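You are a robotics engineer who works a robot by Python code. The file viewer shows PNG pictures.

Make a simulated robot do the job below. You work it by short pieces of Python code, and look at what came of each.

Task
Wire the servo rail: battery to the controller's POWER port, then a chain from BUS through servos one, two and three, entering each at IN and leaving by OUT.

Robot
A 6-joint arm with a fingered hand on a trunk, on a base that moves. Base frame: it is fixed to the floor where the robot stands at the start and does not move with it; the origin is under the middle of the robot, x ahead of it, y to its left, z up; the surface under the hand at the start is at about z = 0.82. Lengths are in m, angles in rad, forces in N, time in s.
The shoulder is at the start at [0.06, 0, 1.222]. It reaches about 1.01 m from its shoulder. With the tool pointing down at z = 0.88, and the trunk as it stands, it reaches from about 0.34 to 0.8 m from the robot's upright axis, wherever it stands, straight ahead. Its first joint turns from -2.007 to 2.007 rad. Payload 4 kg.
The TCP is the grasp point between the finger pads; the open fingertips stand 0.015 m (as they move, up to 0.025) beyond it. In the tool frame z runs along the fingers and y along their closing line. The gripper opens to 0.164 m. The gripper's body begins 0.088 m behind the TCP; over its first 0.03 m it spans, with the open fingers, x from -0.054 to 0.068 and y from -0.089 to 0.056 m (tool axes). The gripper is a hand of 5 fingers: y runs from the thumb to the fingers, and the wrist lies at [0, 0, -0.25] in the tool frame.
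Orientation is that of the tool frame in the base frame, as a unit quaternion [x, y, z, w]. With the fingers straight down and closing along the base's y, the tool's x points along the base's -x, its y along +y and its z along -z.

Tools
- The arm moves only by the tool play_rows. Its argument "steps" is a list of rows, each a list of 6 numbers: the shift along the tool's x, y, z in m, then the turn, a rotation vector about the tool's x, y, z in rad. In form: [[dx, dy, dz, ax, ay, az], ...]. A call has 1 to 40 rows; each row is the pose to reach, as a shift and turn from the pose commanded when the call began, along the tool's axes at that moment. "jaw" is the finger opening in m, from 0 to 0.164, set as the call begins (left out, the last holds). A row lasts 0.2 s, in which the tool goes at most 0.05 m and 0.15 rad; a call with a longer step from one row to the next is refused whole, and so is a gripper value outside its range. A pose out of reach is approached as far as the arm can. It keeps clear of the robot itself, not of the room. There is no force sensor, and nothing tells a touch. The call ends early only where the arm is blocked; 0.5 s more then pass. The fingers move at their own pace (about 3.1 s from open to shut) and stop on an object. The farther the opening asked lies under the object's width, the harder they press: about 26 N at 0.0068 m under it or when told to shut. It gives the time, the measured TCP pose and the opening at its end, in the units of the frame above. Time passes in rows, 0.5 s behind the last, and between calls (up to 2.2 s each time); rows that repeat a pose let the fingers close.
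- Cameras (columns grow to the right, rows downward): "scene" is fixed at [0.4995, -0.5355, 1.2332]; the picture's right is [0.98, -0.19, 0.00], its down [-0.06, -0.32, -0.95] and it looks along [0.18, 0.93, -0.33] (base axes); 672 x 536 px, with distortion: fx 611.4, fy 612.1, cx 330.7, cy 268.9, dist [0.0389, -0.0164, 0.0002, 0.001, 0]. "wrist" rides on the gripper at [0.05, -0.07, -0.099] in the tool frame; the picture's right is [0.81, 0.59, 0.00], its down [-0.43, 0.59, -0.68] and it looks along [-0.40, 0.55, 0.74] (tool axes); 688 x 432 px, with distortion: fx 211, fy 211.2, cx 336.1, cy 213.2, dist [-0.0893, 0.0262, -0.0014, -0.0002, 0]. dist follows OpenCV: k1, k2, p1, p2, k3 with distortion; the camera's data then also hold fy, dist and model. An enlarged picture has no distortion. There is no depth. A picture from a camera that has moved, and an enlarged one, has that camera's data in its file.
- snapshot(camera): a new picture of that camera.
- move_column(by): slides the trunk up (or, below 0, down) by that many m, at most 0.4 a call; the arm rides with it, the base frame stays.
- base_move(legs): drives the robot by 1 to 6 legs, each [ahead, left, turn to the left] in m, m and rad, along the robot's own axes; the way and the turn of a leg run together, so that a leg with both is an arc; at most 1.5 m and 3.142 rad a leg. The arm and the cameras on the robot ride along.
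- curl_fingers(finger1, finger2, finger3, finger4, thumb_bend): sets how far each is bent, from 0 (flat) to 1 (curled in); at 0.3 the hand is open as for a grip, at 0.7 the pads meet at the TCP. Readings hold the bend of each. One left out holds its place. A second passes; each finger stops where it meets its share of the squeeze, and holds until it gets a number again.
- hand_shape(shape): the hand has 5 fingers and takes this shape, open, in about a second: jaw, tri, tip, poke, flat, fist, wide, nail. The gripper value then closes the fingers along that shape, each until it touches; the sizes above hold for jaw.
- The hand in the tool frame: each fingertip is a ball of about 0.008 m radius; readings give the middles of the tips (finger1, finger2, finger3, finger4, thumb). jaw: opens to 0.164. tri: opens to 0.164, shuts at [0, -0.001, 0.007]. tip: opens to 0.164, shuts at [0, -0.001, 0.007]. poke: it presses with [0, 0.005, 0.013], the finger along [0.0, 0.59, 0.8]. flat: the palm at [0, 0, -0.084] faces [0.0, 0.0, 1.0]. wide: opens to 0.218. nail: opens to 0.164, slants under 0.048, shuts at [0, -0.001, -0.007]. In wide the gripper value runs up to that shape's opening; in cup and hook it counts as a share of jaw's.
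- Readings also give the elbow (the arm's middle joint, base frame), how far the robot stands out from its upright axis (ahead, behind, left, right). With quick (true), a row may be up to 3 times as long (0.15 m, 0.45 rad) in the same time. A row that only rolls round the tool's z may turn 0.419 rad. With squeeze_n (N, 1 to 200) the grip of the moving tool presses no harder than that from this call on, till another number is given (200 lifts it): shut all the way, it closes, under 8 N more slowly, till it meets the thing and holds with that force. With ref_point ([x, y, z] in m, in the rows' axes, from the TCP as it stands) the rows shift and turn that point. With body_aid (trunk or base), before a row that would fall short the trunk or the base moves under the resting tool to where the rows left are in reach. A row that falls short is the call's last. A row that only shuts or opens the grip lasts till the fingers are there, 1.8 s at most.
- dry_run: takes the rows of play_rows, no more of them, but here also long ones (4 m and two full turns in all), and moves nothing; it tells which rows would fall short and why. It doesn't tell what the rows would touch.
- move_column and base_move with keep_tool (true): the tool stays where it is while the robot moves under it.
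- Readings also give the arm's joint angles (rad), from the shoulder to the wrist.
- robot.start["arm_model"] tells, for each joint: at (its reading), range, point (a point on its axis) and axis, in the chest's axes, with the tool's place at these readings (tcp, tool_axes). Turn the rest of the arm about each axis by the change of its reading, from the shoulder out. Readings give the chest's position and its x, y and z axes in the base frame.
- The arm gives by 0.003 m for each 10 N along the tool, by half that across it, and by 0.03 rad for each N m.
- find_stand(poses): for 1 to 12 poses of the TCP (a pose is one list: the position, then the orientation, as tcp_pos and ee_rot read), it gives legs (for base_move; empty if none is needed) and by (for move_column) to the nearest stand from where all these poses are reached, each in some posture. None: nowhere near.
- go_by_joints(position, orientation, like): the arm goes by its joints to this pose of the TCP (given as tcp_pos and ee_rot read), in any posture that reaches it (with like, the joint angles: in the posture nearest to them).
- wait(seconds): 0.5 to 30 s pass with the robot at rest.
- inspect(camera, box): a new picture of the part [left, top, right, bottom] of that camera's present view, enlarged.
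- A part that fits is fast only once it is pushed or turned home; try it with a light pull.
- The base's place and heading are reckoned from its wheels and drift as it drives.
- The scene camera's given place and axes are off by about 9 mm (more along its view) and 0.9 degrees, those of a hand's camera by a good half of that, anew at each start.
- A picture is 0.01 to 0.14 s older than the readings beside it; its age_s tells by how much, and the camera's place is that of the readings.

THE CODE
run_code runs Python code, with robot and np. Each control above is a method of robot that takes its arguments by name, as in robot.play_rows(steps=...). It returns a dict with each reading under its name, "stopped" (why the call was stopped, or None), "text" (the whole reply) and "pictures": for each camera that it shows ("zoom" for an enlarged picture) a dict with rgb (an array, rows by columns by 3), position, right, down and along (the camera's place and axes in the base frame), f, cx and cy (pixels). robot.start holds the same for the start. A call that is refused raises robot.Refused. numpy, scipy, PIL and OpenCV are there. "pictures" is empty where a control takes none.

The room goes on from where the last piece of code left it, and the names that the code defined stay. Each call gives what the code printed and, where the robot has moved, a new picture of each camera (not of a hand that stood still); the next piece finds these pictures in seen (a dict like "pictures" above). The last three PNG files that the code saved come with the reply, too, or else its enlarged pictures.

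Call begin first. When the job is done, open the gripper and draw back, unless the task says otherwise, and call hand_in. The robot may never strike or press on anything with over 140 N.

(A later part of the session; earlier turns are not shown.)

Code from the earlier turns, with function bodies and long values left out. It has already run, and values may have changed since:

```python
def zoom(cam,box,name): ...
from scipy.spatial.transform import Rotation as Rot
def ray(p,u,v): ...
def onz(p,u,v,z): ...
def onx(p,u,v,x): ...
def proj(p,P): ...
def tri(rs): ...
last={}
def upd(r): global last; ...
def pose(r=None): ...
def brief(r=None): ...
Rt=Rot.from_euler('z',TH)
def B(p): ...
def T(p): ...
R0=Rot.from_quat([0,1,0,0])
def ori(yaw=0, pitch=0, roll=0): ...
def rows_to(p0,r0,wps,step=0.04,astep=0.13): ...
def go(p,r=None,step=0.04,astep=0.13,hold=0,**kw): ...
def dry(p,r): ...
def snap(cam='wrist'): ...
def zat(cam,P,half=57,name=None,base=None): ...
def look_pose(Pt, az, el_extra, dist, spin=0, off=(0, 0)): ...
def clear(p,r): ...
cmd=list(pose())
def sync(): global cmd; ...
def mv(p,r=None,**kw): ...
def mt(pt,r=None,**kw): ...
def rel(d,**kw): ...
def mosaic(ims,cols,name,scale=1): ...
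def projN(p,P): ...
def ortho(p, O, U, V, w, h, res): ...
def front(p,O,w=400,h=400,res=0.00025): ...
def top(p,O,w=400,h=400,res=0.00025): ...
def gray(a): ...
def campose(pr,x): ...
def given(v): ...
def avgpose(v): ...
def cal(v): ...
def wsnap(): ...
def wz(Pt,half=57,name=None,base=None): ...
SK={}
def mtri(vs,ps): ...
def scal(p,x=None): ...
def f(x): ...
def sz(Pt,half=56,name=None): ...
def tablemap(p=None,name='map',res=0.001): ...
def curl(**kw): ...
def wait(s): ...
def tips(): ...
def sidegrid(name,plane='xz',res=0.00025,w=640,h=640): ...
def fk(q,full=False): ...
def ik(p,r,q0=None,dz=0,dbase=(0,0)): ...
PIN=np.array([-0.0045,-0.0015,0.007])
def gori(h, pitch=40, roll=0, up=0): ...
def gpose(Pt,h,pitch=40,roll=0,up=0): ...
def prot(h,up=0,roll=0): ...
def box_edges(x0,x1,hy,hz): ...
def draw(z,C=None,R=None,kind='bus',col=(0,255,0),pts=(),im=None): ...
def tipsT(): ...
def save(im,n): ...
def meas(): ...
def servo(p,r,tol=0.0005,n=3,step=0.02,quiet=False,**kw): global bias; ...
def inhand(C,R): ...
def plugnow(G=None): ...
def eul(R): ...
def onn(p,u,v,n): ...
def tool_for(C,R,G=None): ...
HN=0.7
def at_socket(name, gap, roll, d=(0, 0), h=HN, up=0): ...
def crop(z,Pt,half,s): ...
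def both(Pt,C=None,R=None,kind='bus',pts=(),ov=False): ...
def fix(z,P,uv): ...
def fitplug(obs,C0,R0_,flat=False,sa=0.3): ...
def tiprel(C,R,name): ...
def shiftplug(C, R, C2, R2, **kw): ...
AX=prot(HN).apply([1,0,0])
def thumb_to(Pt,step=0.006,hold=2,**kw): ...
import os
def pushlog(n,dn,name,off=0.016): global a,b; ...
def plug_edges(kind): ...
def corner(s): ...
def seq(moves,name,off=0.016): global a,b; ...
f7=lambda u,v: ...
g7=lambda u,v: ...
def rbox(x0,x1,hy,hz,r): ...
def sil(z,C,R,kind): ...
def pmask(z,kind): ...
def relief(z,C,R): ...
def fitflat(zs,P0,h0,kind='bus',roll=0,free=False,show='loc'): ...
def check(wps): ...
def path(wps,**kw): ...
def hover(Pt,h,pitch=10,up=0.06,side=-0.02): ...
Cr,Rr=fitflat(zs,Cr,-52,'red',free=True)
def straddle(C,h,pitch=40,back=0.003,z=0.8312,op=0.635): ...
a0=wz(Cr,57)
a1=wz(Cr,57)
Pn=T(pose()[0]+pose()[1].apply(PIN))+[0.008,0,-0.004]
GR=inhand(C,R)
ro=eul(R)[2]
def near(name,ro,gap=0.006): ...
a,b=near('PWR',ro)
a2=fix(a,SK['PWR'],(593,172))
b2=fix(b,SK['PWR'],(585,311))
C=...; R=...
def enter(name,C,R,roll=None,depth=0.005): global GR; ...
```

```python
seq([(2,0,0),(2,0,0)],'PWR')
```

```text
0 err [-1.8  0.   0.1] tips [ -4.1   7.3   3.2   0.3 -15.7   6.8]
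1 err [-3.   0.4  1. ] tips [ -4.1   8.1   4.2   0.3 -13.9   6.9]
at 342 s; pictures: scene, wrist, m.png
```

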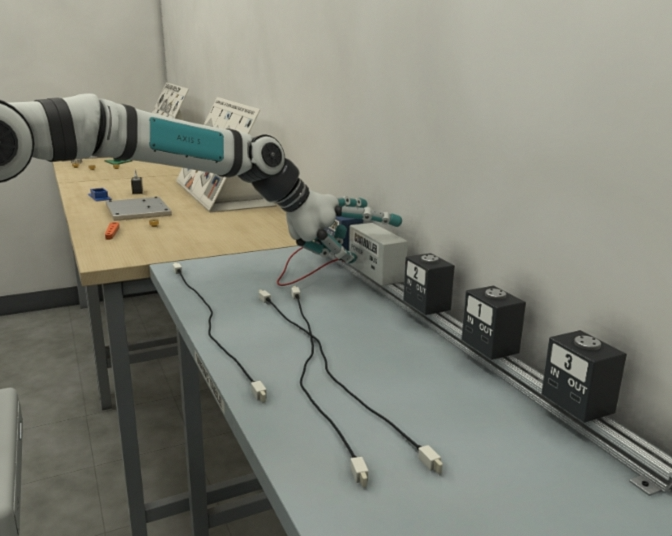

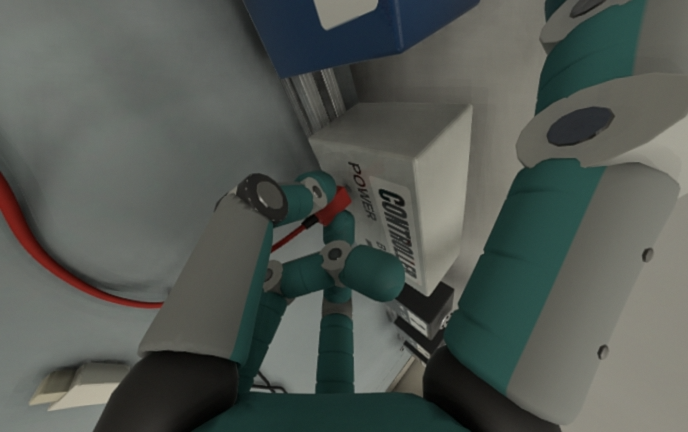

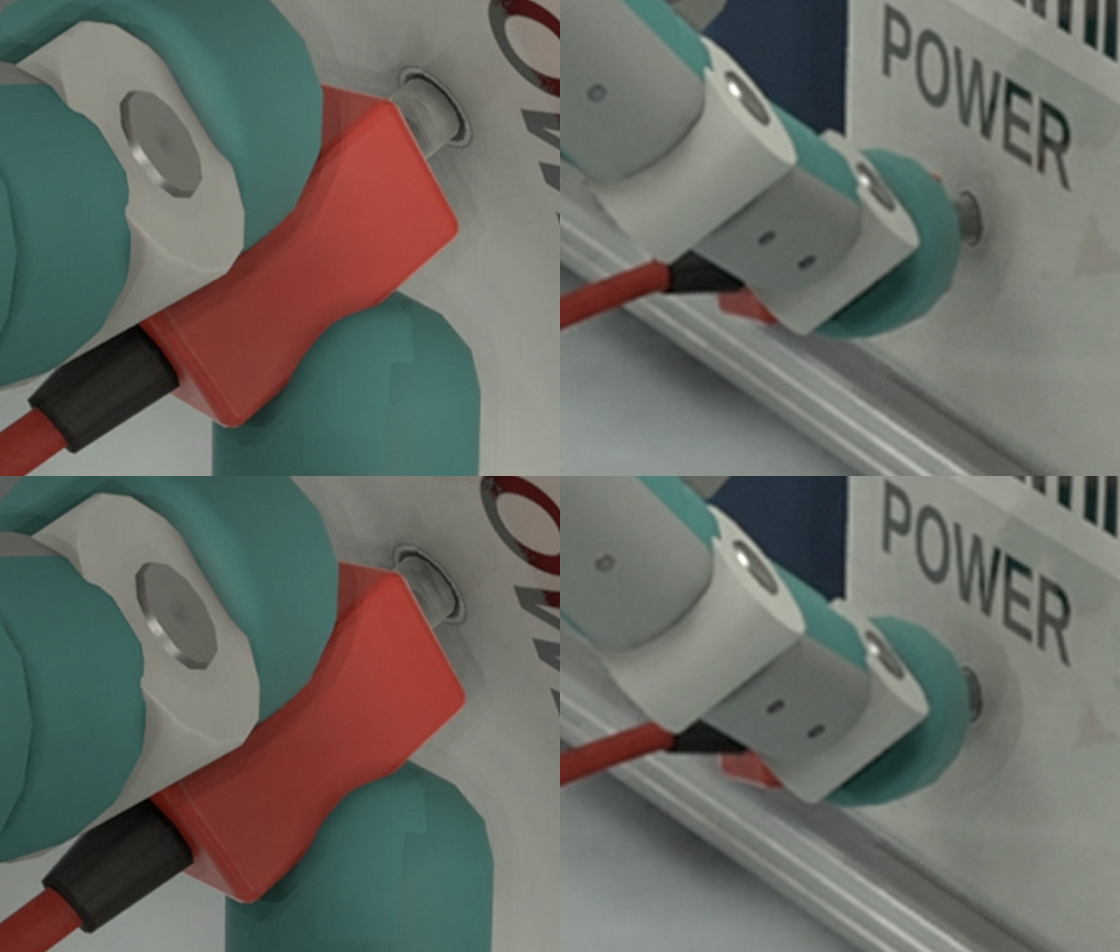

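```python
def behind(name,op=0.625,roll=3,pitch=44):
    rel(-AX*0.001,step=0.001,hold=0,quiet=True)
    curl(thumb_bend=op,finger3=op)
    Pc=SK[name]+AX*(0.0045-0.034-0.0105)+[0,0,-0.0015]
    servo(*gpose(Pc,HN,pitch,roll),step=0.004,n=2)
    return both(SK[name]-[0.022,0,0])
a,b=behind('PWR')
```

```text
pinch at [0.8237 0.3337 0.8687] err mm [0.6 0.7 0.4] deg [0.39 0.03 0.09] its 2 bias [ 1.1 -0.4 -1. ]
at 347 s; pictures: scene, wrist, a.png, b.png
```

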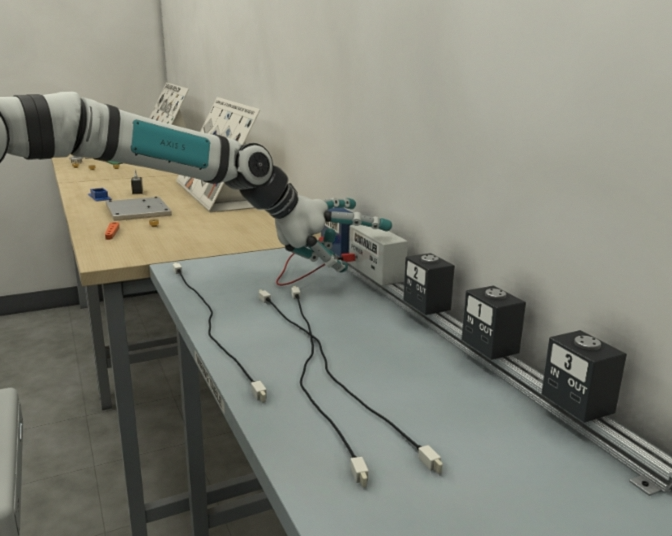

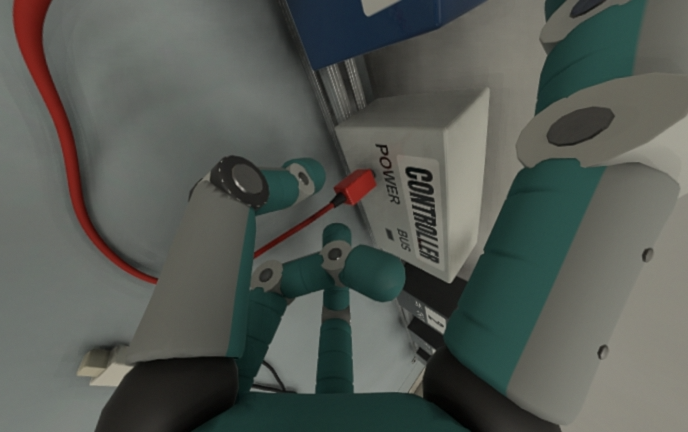

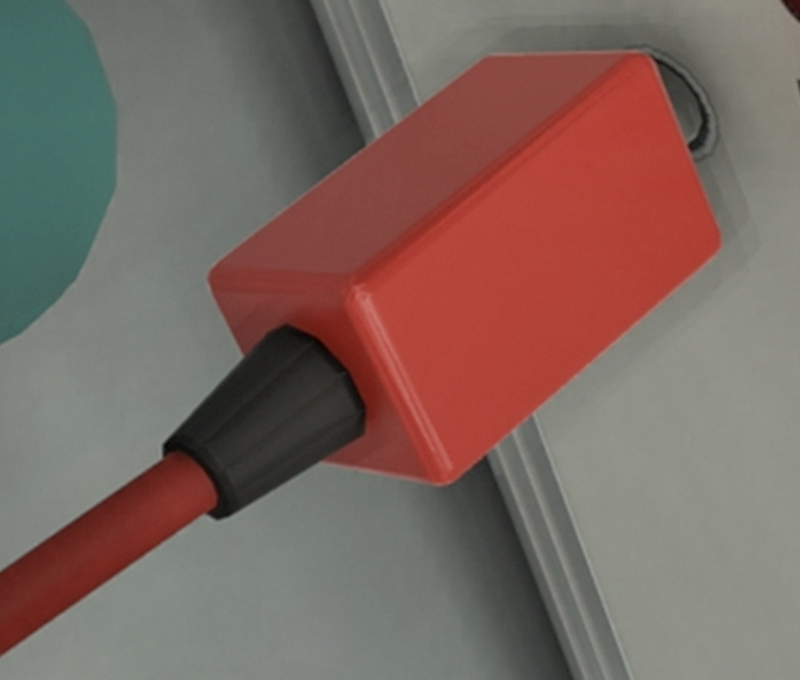

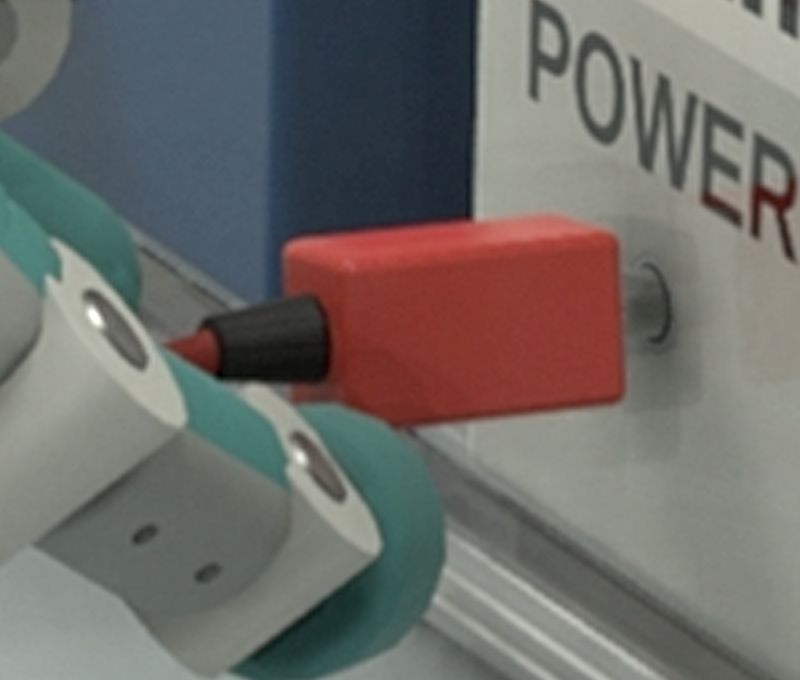

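```python
curl(thumb_bend=0.70,finger3=0.73); tips(); print(tipsT()[[2,4]]-SK['PWR'])
seq([(5,0,0),(3,0,0),(2,0,0),(2,0,0)],'PWR',0.018); print(tipsT()[[2,4]]-SK['PWR'])
```

```text
bend [0.08, 0.0, 0.7, 1.0, 0.69] w 0.0998
[[110.5 -36.3  -9.7]
 [ 69.   94.8 -11.3]
 [ -5.4   6.1   5.2]
 [ 19.8   5.4 -47.6]
 [ -0.1 -10.    6.9]]
[[-0.0403 -0.0079  0.0011]
 [-0.0393  0.0091  0.001 ]]
0 err [-2.5 -1.6  0.2] tips [-4.1  4.9  4.5 -0.1 -9.4  8.2]
1 err [-3.  -0.5 -0.8] tips [-4.9  5.8  4.  -0.1 -9.4  8.2]
2 err [-4.1  0.4  0.2] tips [-4.9  5.8  4.  -0.1 -9.4  8.2]
3 err [-3.3  0.4 -0.7] tips [ -3.7   5.8   5.1  -0.4 -10.3   6.2]
[[-0.0308 -0.0065  0.0006]
 [-0.0316  0.01   -0.0005]]
at 354 s; pictures: scene, wrist, m.png
```

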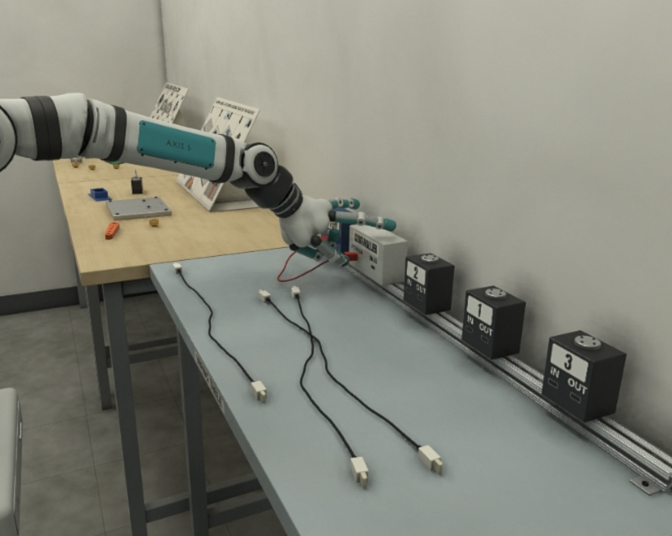

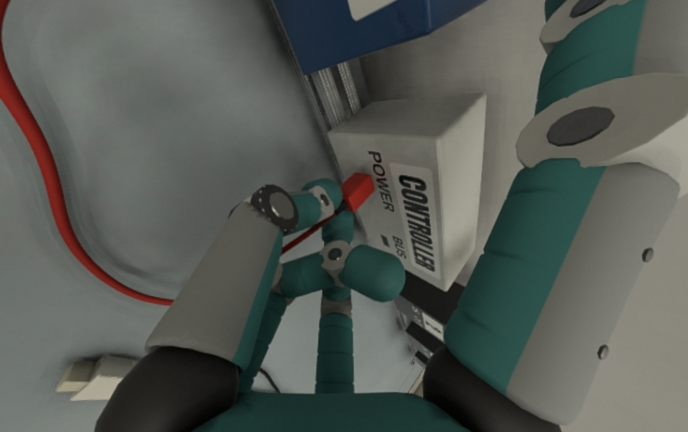

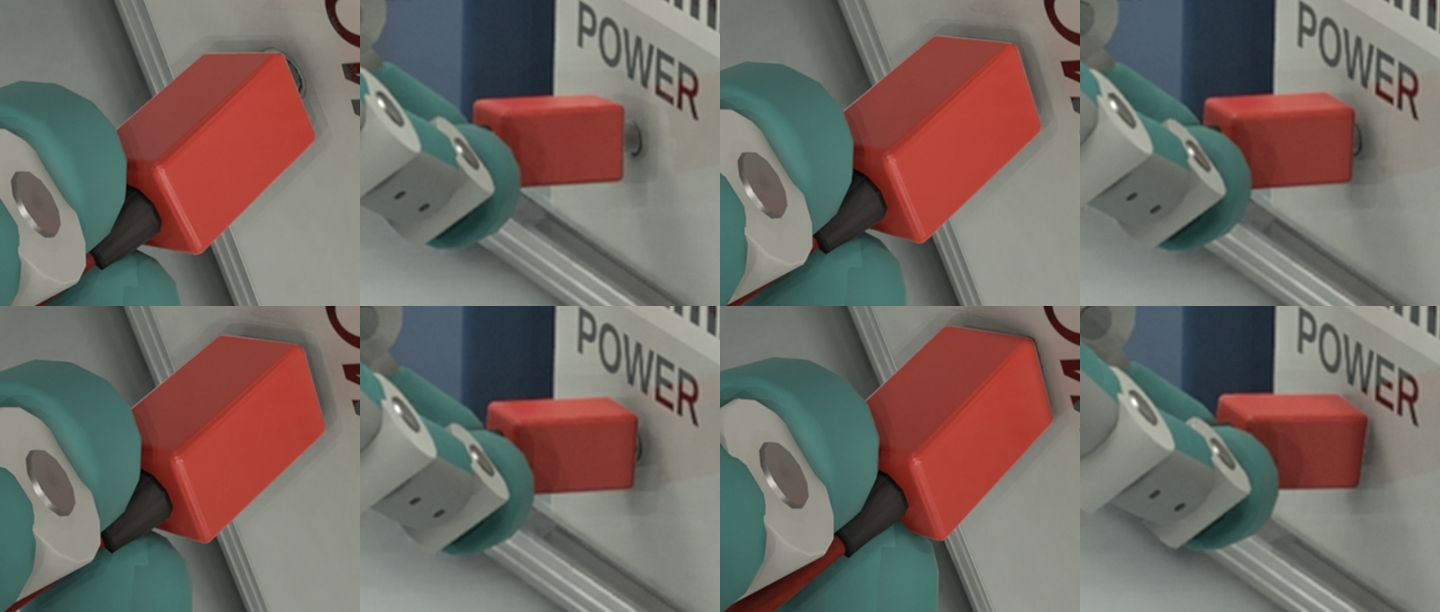

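```python
seq([(2.5,0,-1.2)],'PWR',0.014); im1=[a['rgb'],b['rgb']]
def letgo(name):
    global a,b
    rel(-AX*0.005,step=0.002,hold=0,quiet=True)
    curl(thumb_bend=0.62,finger3=0.6)
    rel([-0.006,0,0.028],step=0.008,hold=2,quiet=True)
    a,b=both(SK[name]-[0.012,0,0])
letgo('PWR'); mosaic(im1,2,'m',0.6)
```

```text
0 err [-5.5 -0.6 -0.6] tips [-3.7  6.5  4.8  0.2 -8.1  6.5]
at 358 s; pictures: scene, wrist, a.png, b.png, m.png
```

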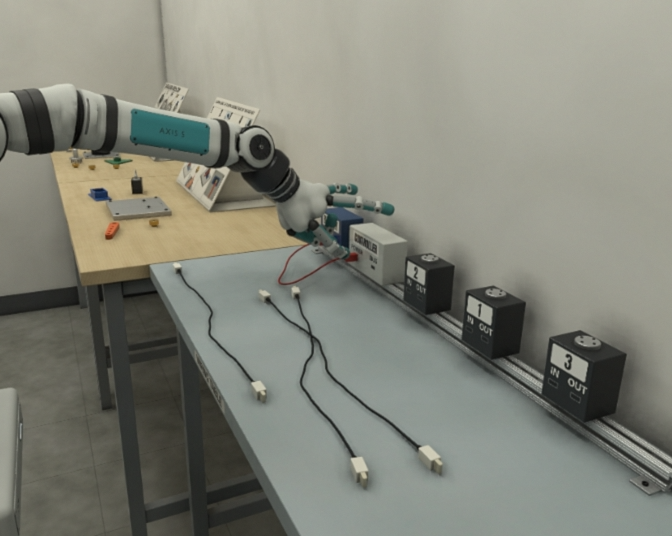

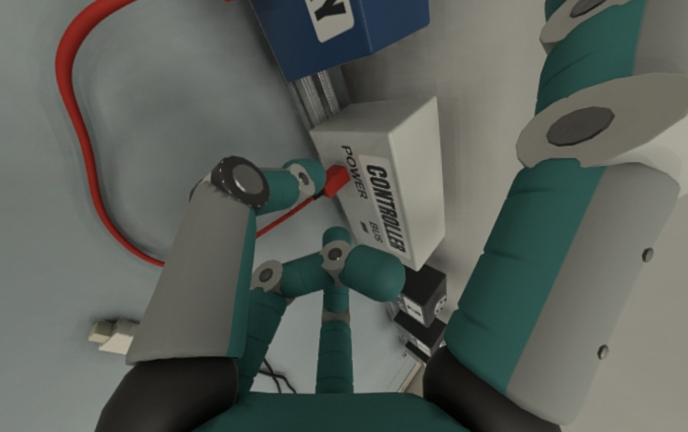

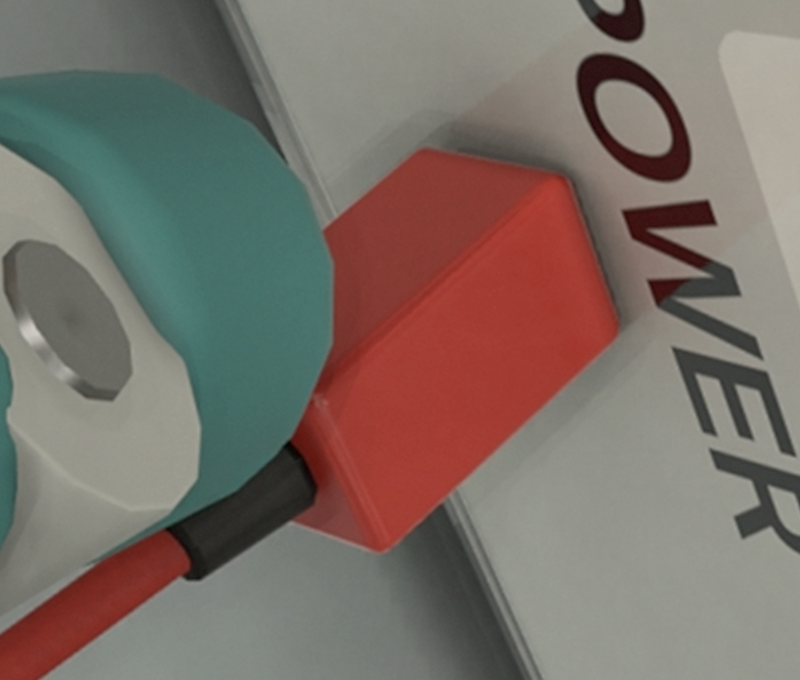

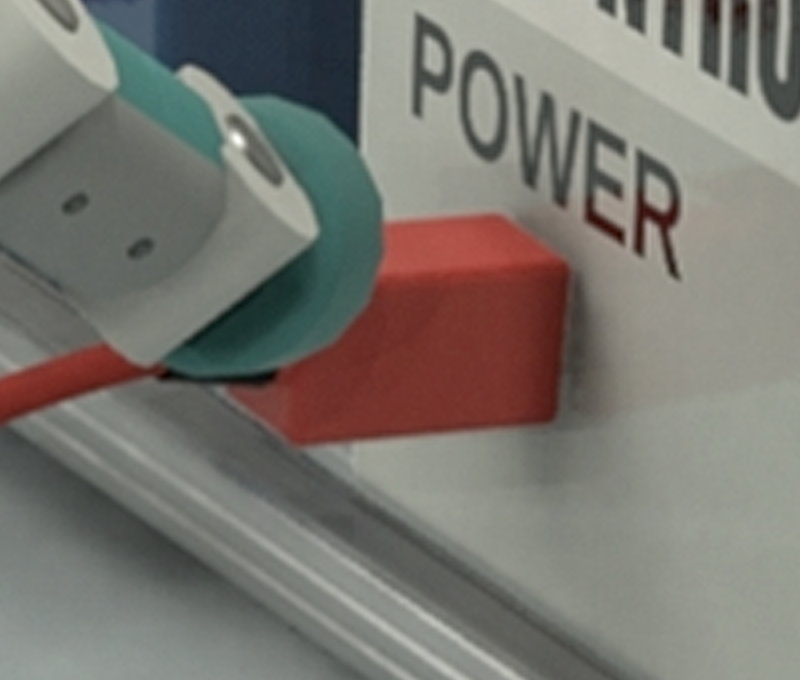

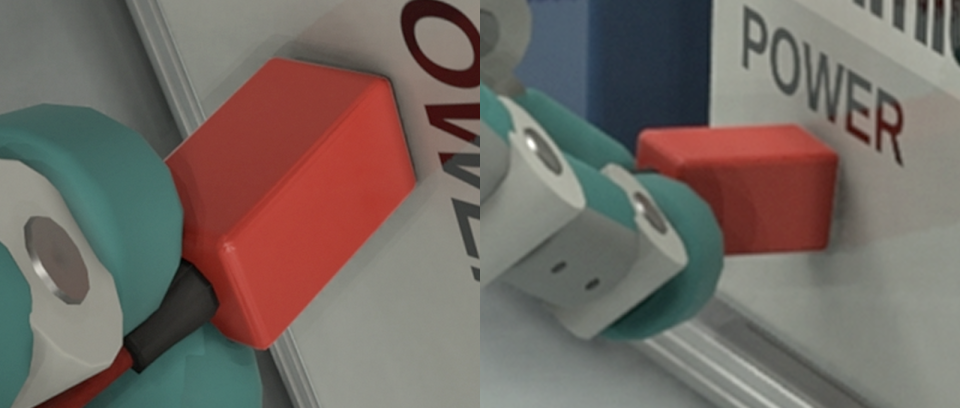

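```python
rel([-0.03,0,0.06],step=0.02,hold=0)
mv(*gpose([0.70,0.15,0.99],-20,30),hold=1)
r=upd(robot.move_column(by=0.25,keep_tool=True)); sync(); bias=[np.zeros(3),Rot.identity()]
mv(*gpose([0.69,-0.12,0.92],-90,0),hold=1); brief()
r=upd(robot.hand_shape(shape='tri'))
TPIN=np.array([0,-0.0015,0.007])
def tori(h,pitch=0,roll=0):
    # tri grip: plug axis along tool +x (finger 1 in front), thumb on the plug's left
    return Rt*prot(h,0,roll)*Rot.from_euler('y',-pitch,degrees=True)*Rot.from_euler('z',-180,degrees=True)*R0
def tpose(Pt,h,pitch=0,roll=0):
    r=tori(h,pitch,roll); return B(Pt)-r.apply(TPIN),r
Pb=np.array([0.6908,-0.1857,0.8265])
mv(*tpose(Pb+[-0.01,0.01,0.07],-90),hold=2,jaw=0.06); brief()
zs=[wz(Pb,57),sz(Pb)]
Cb,Rb=fitflat(zs,Pb,-88,'bus'); tablemap()
```

```text
at [0.7959 0.3323 0.9633] err mm [ 1.8 -0.6 -1.1] deg [ 0.1   0.27 -0.14] w 0.0971
  at [0.7015 0.1512 0.9992] err mm [1.  1.5 0.8] deg [-0.06  0.13  0.16] w 0.0971
  at [ 0.69   -0.1262  0.9267] err mm [-0.  -1.5 -0.3] deg [ 0.08 -0.08 -0.24] w 0.0971
t 368.5 tcp [0.7003, 0.0393, 0.9267] q [0.872, -0.49, 0.0, -0.001] w 0.0971 J [0.541, 0.618, 0.0, 1.396, 0.002, 1.126, 2.288]
  at [ 0.6781 -0.1769  0.9032] err mm [-1.2 -1.2 -0.3] deg [ 0.11  0.23 -0.18] w 0.0934
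t 371.0 tcp [0.7007, -0.0127, 0.9032] q [0.785, -0.62, -0.002, 0.001] w 0.0934 J [0.618, 0.702, 0.0, 1.319, 0.002, 1.122, 2.525]
plug [ 0.6908 -0.186   0.8265] h,up,roll [-88.9  -0.    0. ] misfit 0.067
at 372 s; pictures: scene, wrist, loc.png, map.png
```

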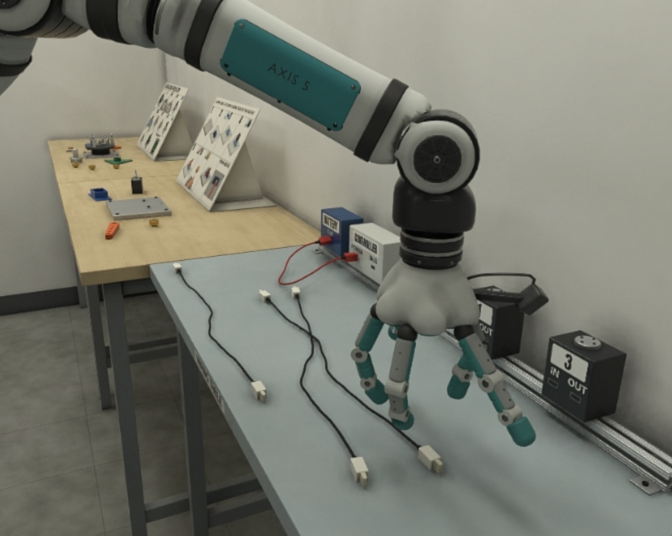

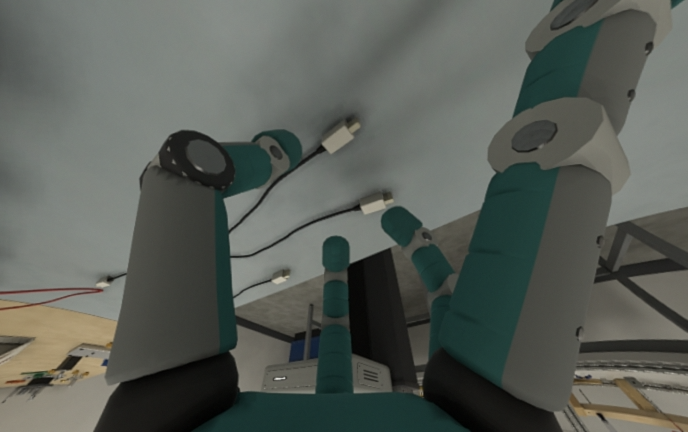

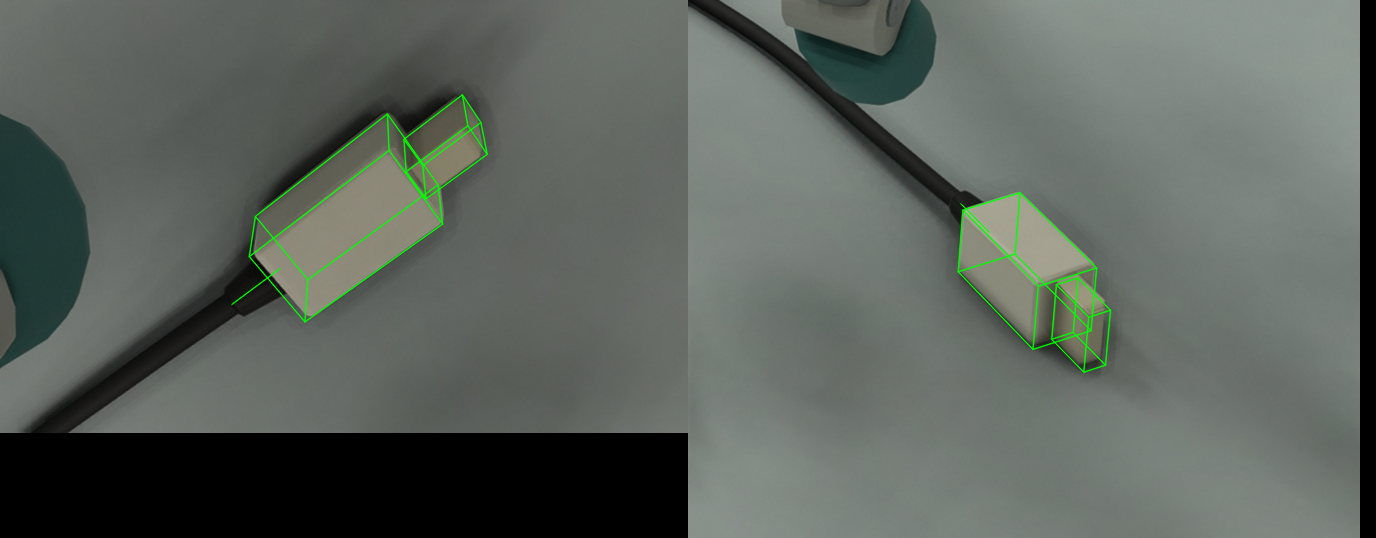

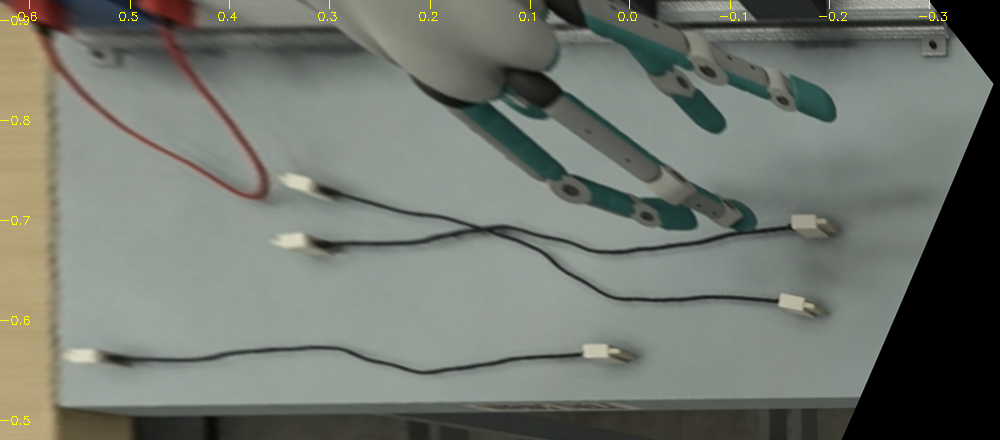

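```python
Pg=np.array([Cb[0],Cb[1],0.8297]); hb=eul(Rb)[0]
mv(*tpose(Pg+[0,0,0.02],hb),hold=3,jaw=0.026)
servo(*tpose(Pg,hb),step=0.005,n=2); tips()
mv(cmd[0],hold=5,jaw=0.0,squeeze_n=12); tips()
GR=inhand(Cb,Rb); a0=wz(Cb,57)
rel([0,0,0.075],step=0.012); tips()
Pbf=np.array([0.675,0.315,0.827]); ims=[sz(Pbf)['rgb']]
for ro in (45,75,100):
    mv(*tool_for(Cb+[0,0.01,0.085],prot(hb,0,ro)),astep=0.1,hold=4); brief()
    ims.append(sz(Pbf)['rgb'])
mosaic([i[120:400,130:530] for i in ims],4,'m',0.9); save(a0['rgb'],'a0'); tips()
```

```text
at [ 0.6884 -0.1887  0.8574] err mm [-0.8 -2.7  0.7] deg [ 0.16 -0.02 -0.46] w 0.0262
  pinch at [ 0.6896 -0.1817  0.8293] err mm [-1.1 -0.2 -0.4] deg [0.21 0.03 0.09] its 2 bias [-0.7 -0.3 -0.1]
bend [0.0, 0.64, 0.64, 0.0, 0.64] w 0.0265
[[ 110.2  -35.7   -9.2]
 [  11.6   17.2    6.6]
 [ -12.2   17.5    5.6]
 [-110.6  -35.2   -8.7]
 [   0.9  -21.8    7.5]]
  at [ 0.6875 -0.1859  0.836 ] err mm [-2.5 -0.2 -0.8] deg [ 0.36  0.02 -0.27] w 0.012
bend [0.2, 0.68, 0.68, 0.21, 0.67] w 0.012
[[ 95.7 -31.    3.4]
 [  6.2  11.5   6.4]
 [ -6.5  10.8   5.5]
 [-95.5 -30.5   2.8]
 [ -0.2 -12.8   5.8]]
  at [ 0.6888 -0.1864  0.9124] err mm [-1.2 -0.7  0.6] deg [ 0.27 -0.05 -0.27] w 0.0115
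bend [0.2, 0.68, 0.68, 0.21, 0.67] w 0.0115
[[ 95.7 -31.    3.4]
 [  7.6  10.6   5.8]
 [ -6.5  10.8   5.5]
 [-95.5 -30.5   2.8]
 [ -0.2 -12.8   5.8]]
  at [ 0.6797 -0.1764  0.9172] err mm [-2.3 -0.   0.7] deg [-0.02 -0.05 -0.05] w 0.0116
t 381.8 tcp [0.7021, -0.0119, 0.9172] q [0.732, -0.564, 0.233, -0.304] w 0.0116 J [0.824, 0.463, 0.0, 1.883, 1.251, 0.592, 1.281]
  at [ 0.678  -0.1761  0.9126] err mm [-2.6  0.3  1.1] deg [-0.03  0.16 -0.17] w 0.012
t 383.9 tcp [0.7004, -0.012, 0.9126] q [0.629, -0.485, 0.371, -0.481] w 0.012 J [0.929, 0.627, 0.0, 2.014, 2.009, 1.047, 0.466]
Traceback (most recent call last):
  File "code70", line 10, in <module>
    mv(*tool_for(Cb+[0,0.01,0.085],prot(hb,0,ro)),astep=0.1,hold=4); brief()
    ~~^^^^^^^^^^^^^^^^^^^^^^^^^^^^^^^^^^^^^^^^^^^^^^^^^^^^^^^^^^^^^
  File "code10", line 24, in mv
    return path([(p,cmd[1] if r is None else r)],**kw)
  File "code56", line 11, in path
    if kw.pop('chk',True): check(wps)
                           ~~~~~^^^^^
  File "code56", line 7, in check
    if e>0.002 or bad.any(): raise RuntimeError('limit %s %.4f'%(np.round(q,2),e))
                             ^^^^^^^^^^^^^^^^^^^^^^^^^^^^^^^^^^^^^^^^^^^^^^^^^^^^^
RuntimeError: limit [0.93 0.91 0.   1.91 2.21 1.56 0.25] 0.0000
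at 384 s; pictures: scene, wrist, 687_zoom.png, 689_zoom.png, 691_zoom.png
```

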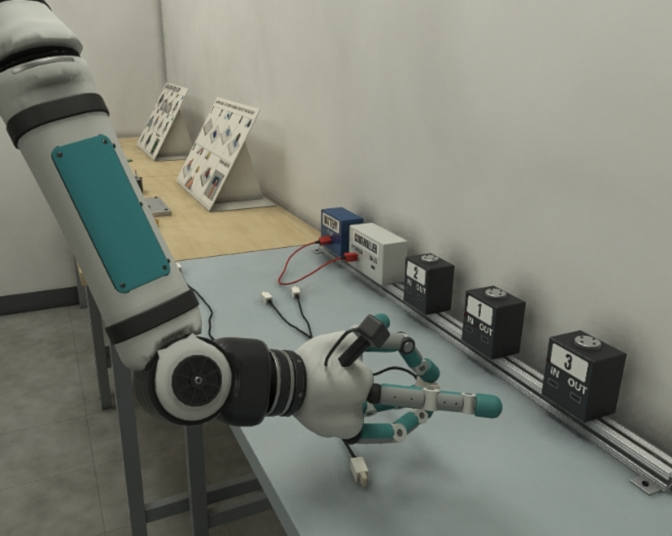

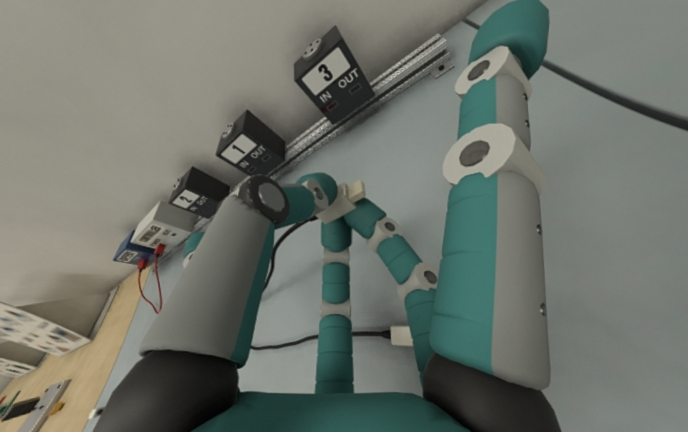

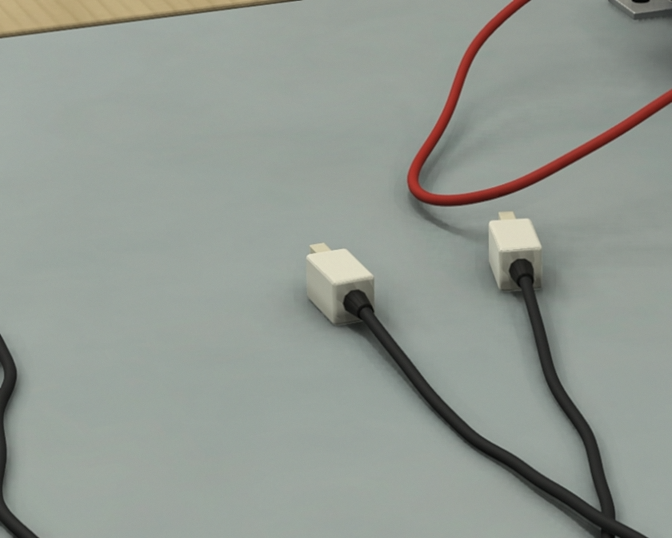

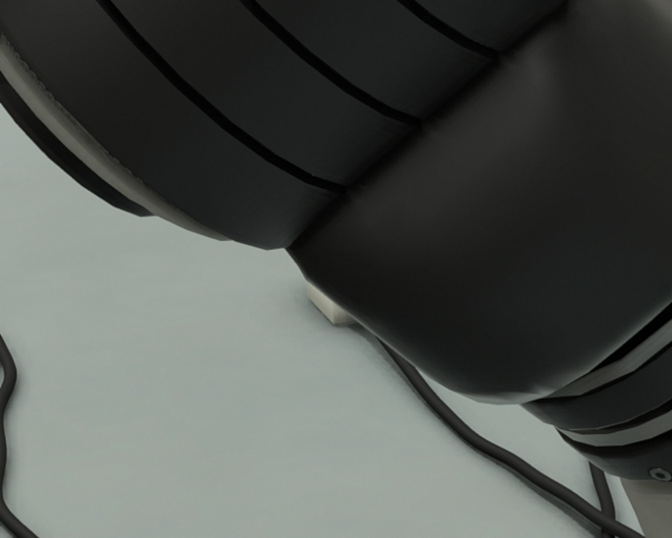

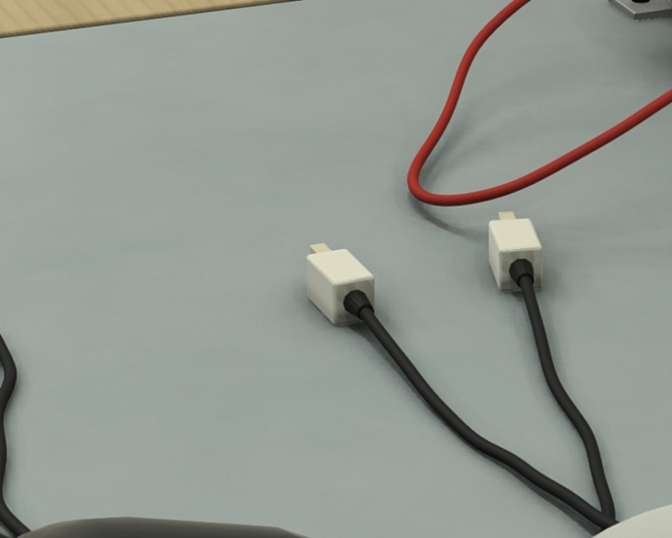

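```python
mv(*tool_for(Cb+[0,0.005,0.06],Rb),astep=0.12,hold=0)
servo(*tool_for(Cb+[0,0,0.0003],Rb),step=0.01,n=2)
mv(cmd[0],hold=3,jaw=0.035,squeeze_n=200)
rel([0,0,0.05],step=0.02,hold=0)
r=upd(robot.hand_shape(shape='poke')); wait(2); tips()
zs=[wz(Pb,57),sz(Pb)]
Cb,Rb=fitflat(zs,Cb,-88,'bus')
```

```text
at [ 0.6866 -0.1819  0.897 ] err mm [-1.5 -0.6  0.7] deg [ 0.29  0.08 -0.23] w 0.0127
  pinch at [ 0.6889 -0.1823  0.83  ] err mm [-0.6 -0.6  0.4] deg [-0.04  0.16 -0.1 ] its 2 bias [-1.8 -0.4 -0. ]
  at [ 0.6875 -0.1864  0.8368] err mm [-2.3 -0.6  0.2] deg [ 0.05  0.19 -0.39] w 0.0342
  at [ 0.6883 -0.1851  0.8873] err mm [-1.6  0.8  0.7] deg [ 0.05  0.19 -0.39] w 0.0342
bend [0.75, 0.76, 0.75, 0.76, 0.83] w 0.0
[[ 26.   -8.5 -32.4]
 [ 16.1  21.3 -32. ]
 [-16.7  21.6 -32.1]
 [-25.6  -7.7 -32.2]
 [ -0.3   0.    7.5]]
plug [ 0.6905 -0.1859  0.8265] h,up,roll [-87.3  -0.    0. ] misfit 0.059
at 396 s; pictures: scene, wrist, loc.png
```

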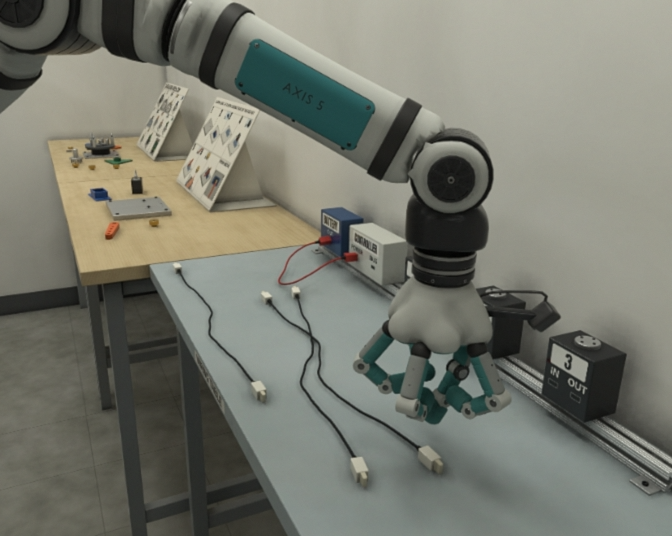

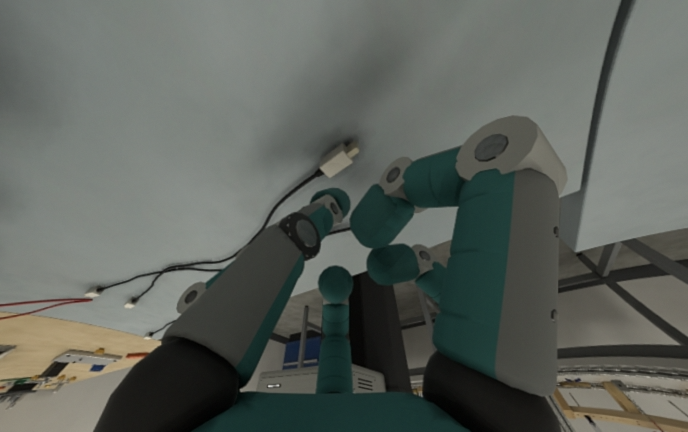

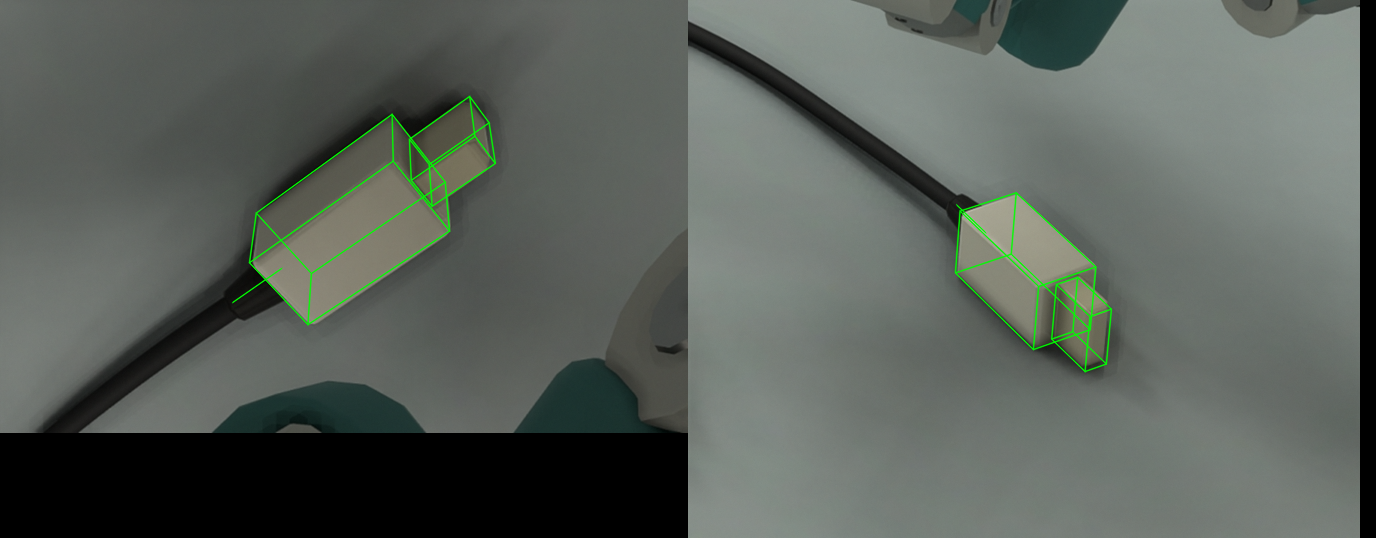

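```python
TIP=np.array([0,0,0.0075])
def ppose(Pt,hx):
    r=tori(hx); return B(Pt)-r.apply(TIP),r
hb=eul(Rb)[0]; dirv=prot(hb).apply([0,-1,0])
def tp(X,Z,C=None): 
    C=Cb if C is None else C
    P=C+dirv*(0.00625+X/1000); P[2]=0.8197+Z/1000; return P
mv(*ppose(tp(-4,50),hb+90),hold=0)
servo(*ppose(tp(-4,24),hb+90),step=0.006); tips(); print(tipsT()[4])
a,b=both(Cb+[0,0,0.005])
```

```text
at [ 0.685  -0.1851  0.8786] err mm [-3.2  0.9  1.4] deg [-0.1   0.12 -0.07] w 0.0
  pinch at [ 0.6831 -0.1846  0.8448] err mm [-0.6  0.2  0.6] deg [-0.25 -0.18  0.18] its 3 bias [-1.4 -0.  -0.1]
bend [0.75, 0.76, 0.75, 0.76, 0.83] w 0.0
[[ 26.   -8.5 -32.4]
 [ 16.1  21.3 -32. ]
 [-16.7  21.6 -32.1]
 [-25.6  -7.7 -32.2]
 [ -0.3   0.    7.5]]
[ 0.6867 -0.1855  0.8445]
at 402 s; pictures: scene, wrist, a.png, b.png
```

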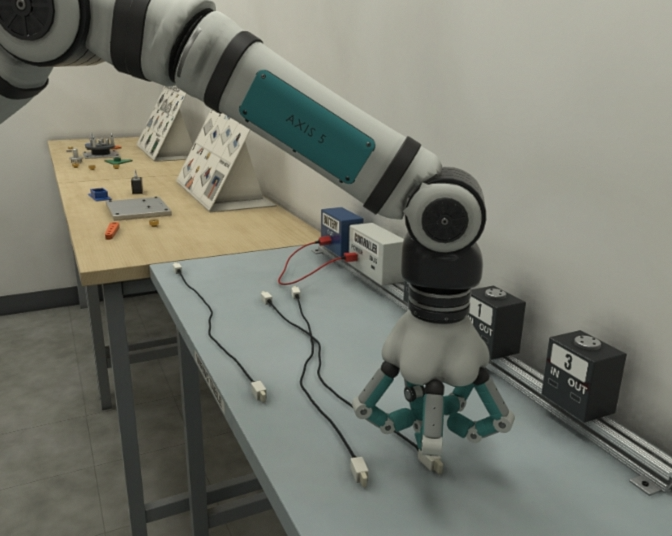

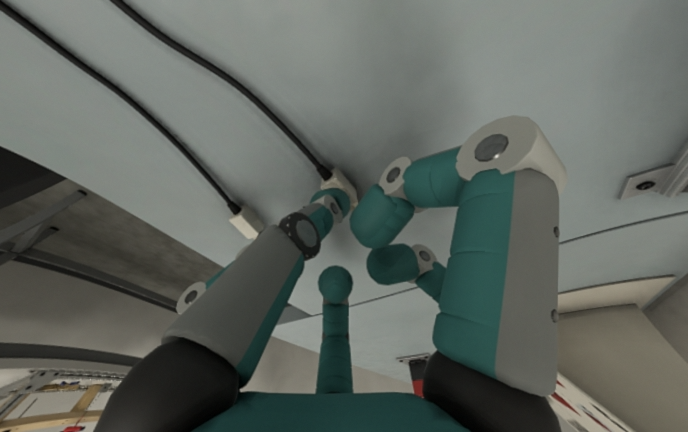

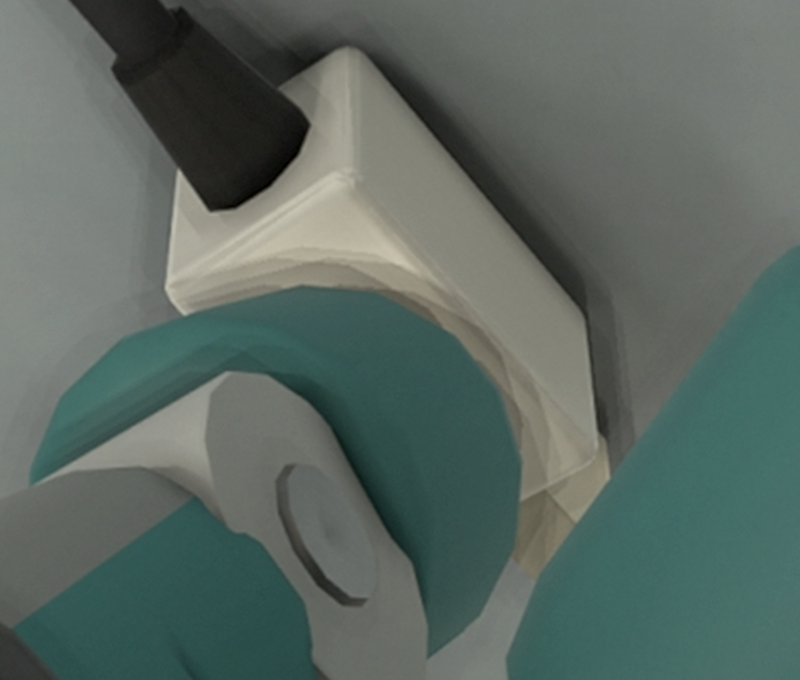

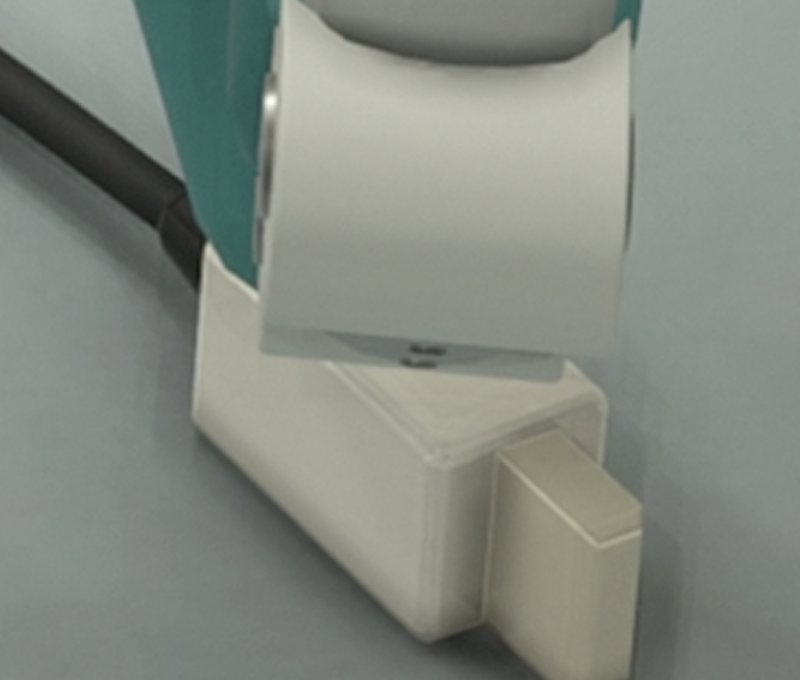

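```python
def pgo(X,Z,hx,step=0.002,hold=1):
    p,r=ppose(tp(X,Z),hx); mv(p-bias[0],bias[1].inv()*r,step=step,hold=hold,quiet=True,chk=False)
    pm,rm=meas(); P=T(pm+rm.apply(last['fingertips'][4])); print('cmd',X,Z,'tip X,Z',round((P-Cb)@dirv*1000-6.25,1),round((P[2]-0.8197)*1000,1),np.array(last['fingertips'][4])*1000)
ims=[]
for X,Z in [(-4,20.3),(1,21),(6,21),(11,20),(15,18)]:
    pgo(X,Z,hb+90); a,b=both(Cb+dirv*0.006+[0,-0.005,0.002]); ims+=[a['rgb'],b['rgb']]
pgo(19,19,hb+90); pgo(24,45,hb+90,step=0.01,hold=3)
a,b=both(Cb+dirv*0.006+[0,-0.005,0.002]); ims+=[a['rgb'],b['rgb']]
os.remove('a.png'); os.remove('b.png'); mosaic(ims,4,'m',0.42)
```

```text
cmd -4 20.3 tip X,Z -3.7 23.3 [0.1 0.7 5.8]
cmd 1 21 tip X,Z 0.6 24.0 [0.1 0.7 5.8]
cmd 6 21 tip X,Z 7.7 22.8 [-0.6 -0.2  6.6]
cmd 11 20 tip X,Z 13.0 19.7 [-0.1 -1.4  8.2]
cmd 15 18 tip X,Z 14.4 19.4 [0.7 0.1 7.2]
cmd 19 19 tip X,Z 17.5 20.1 [0.7 0.1 7.2]
cmd 24 45 tip X,Z 22.9 45.0 [0.7 0.1 7.2]
at 411 s; pictures: scene, wrist, m.png
```

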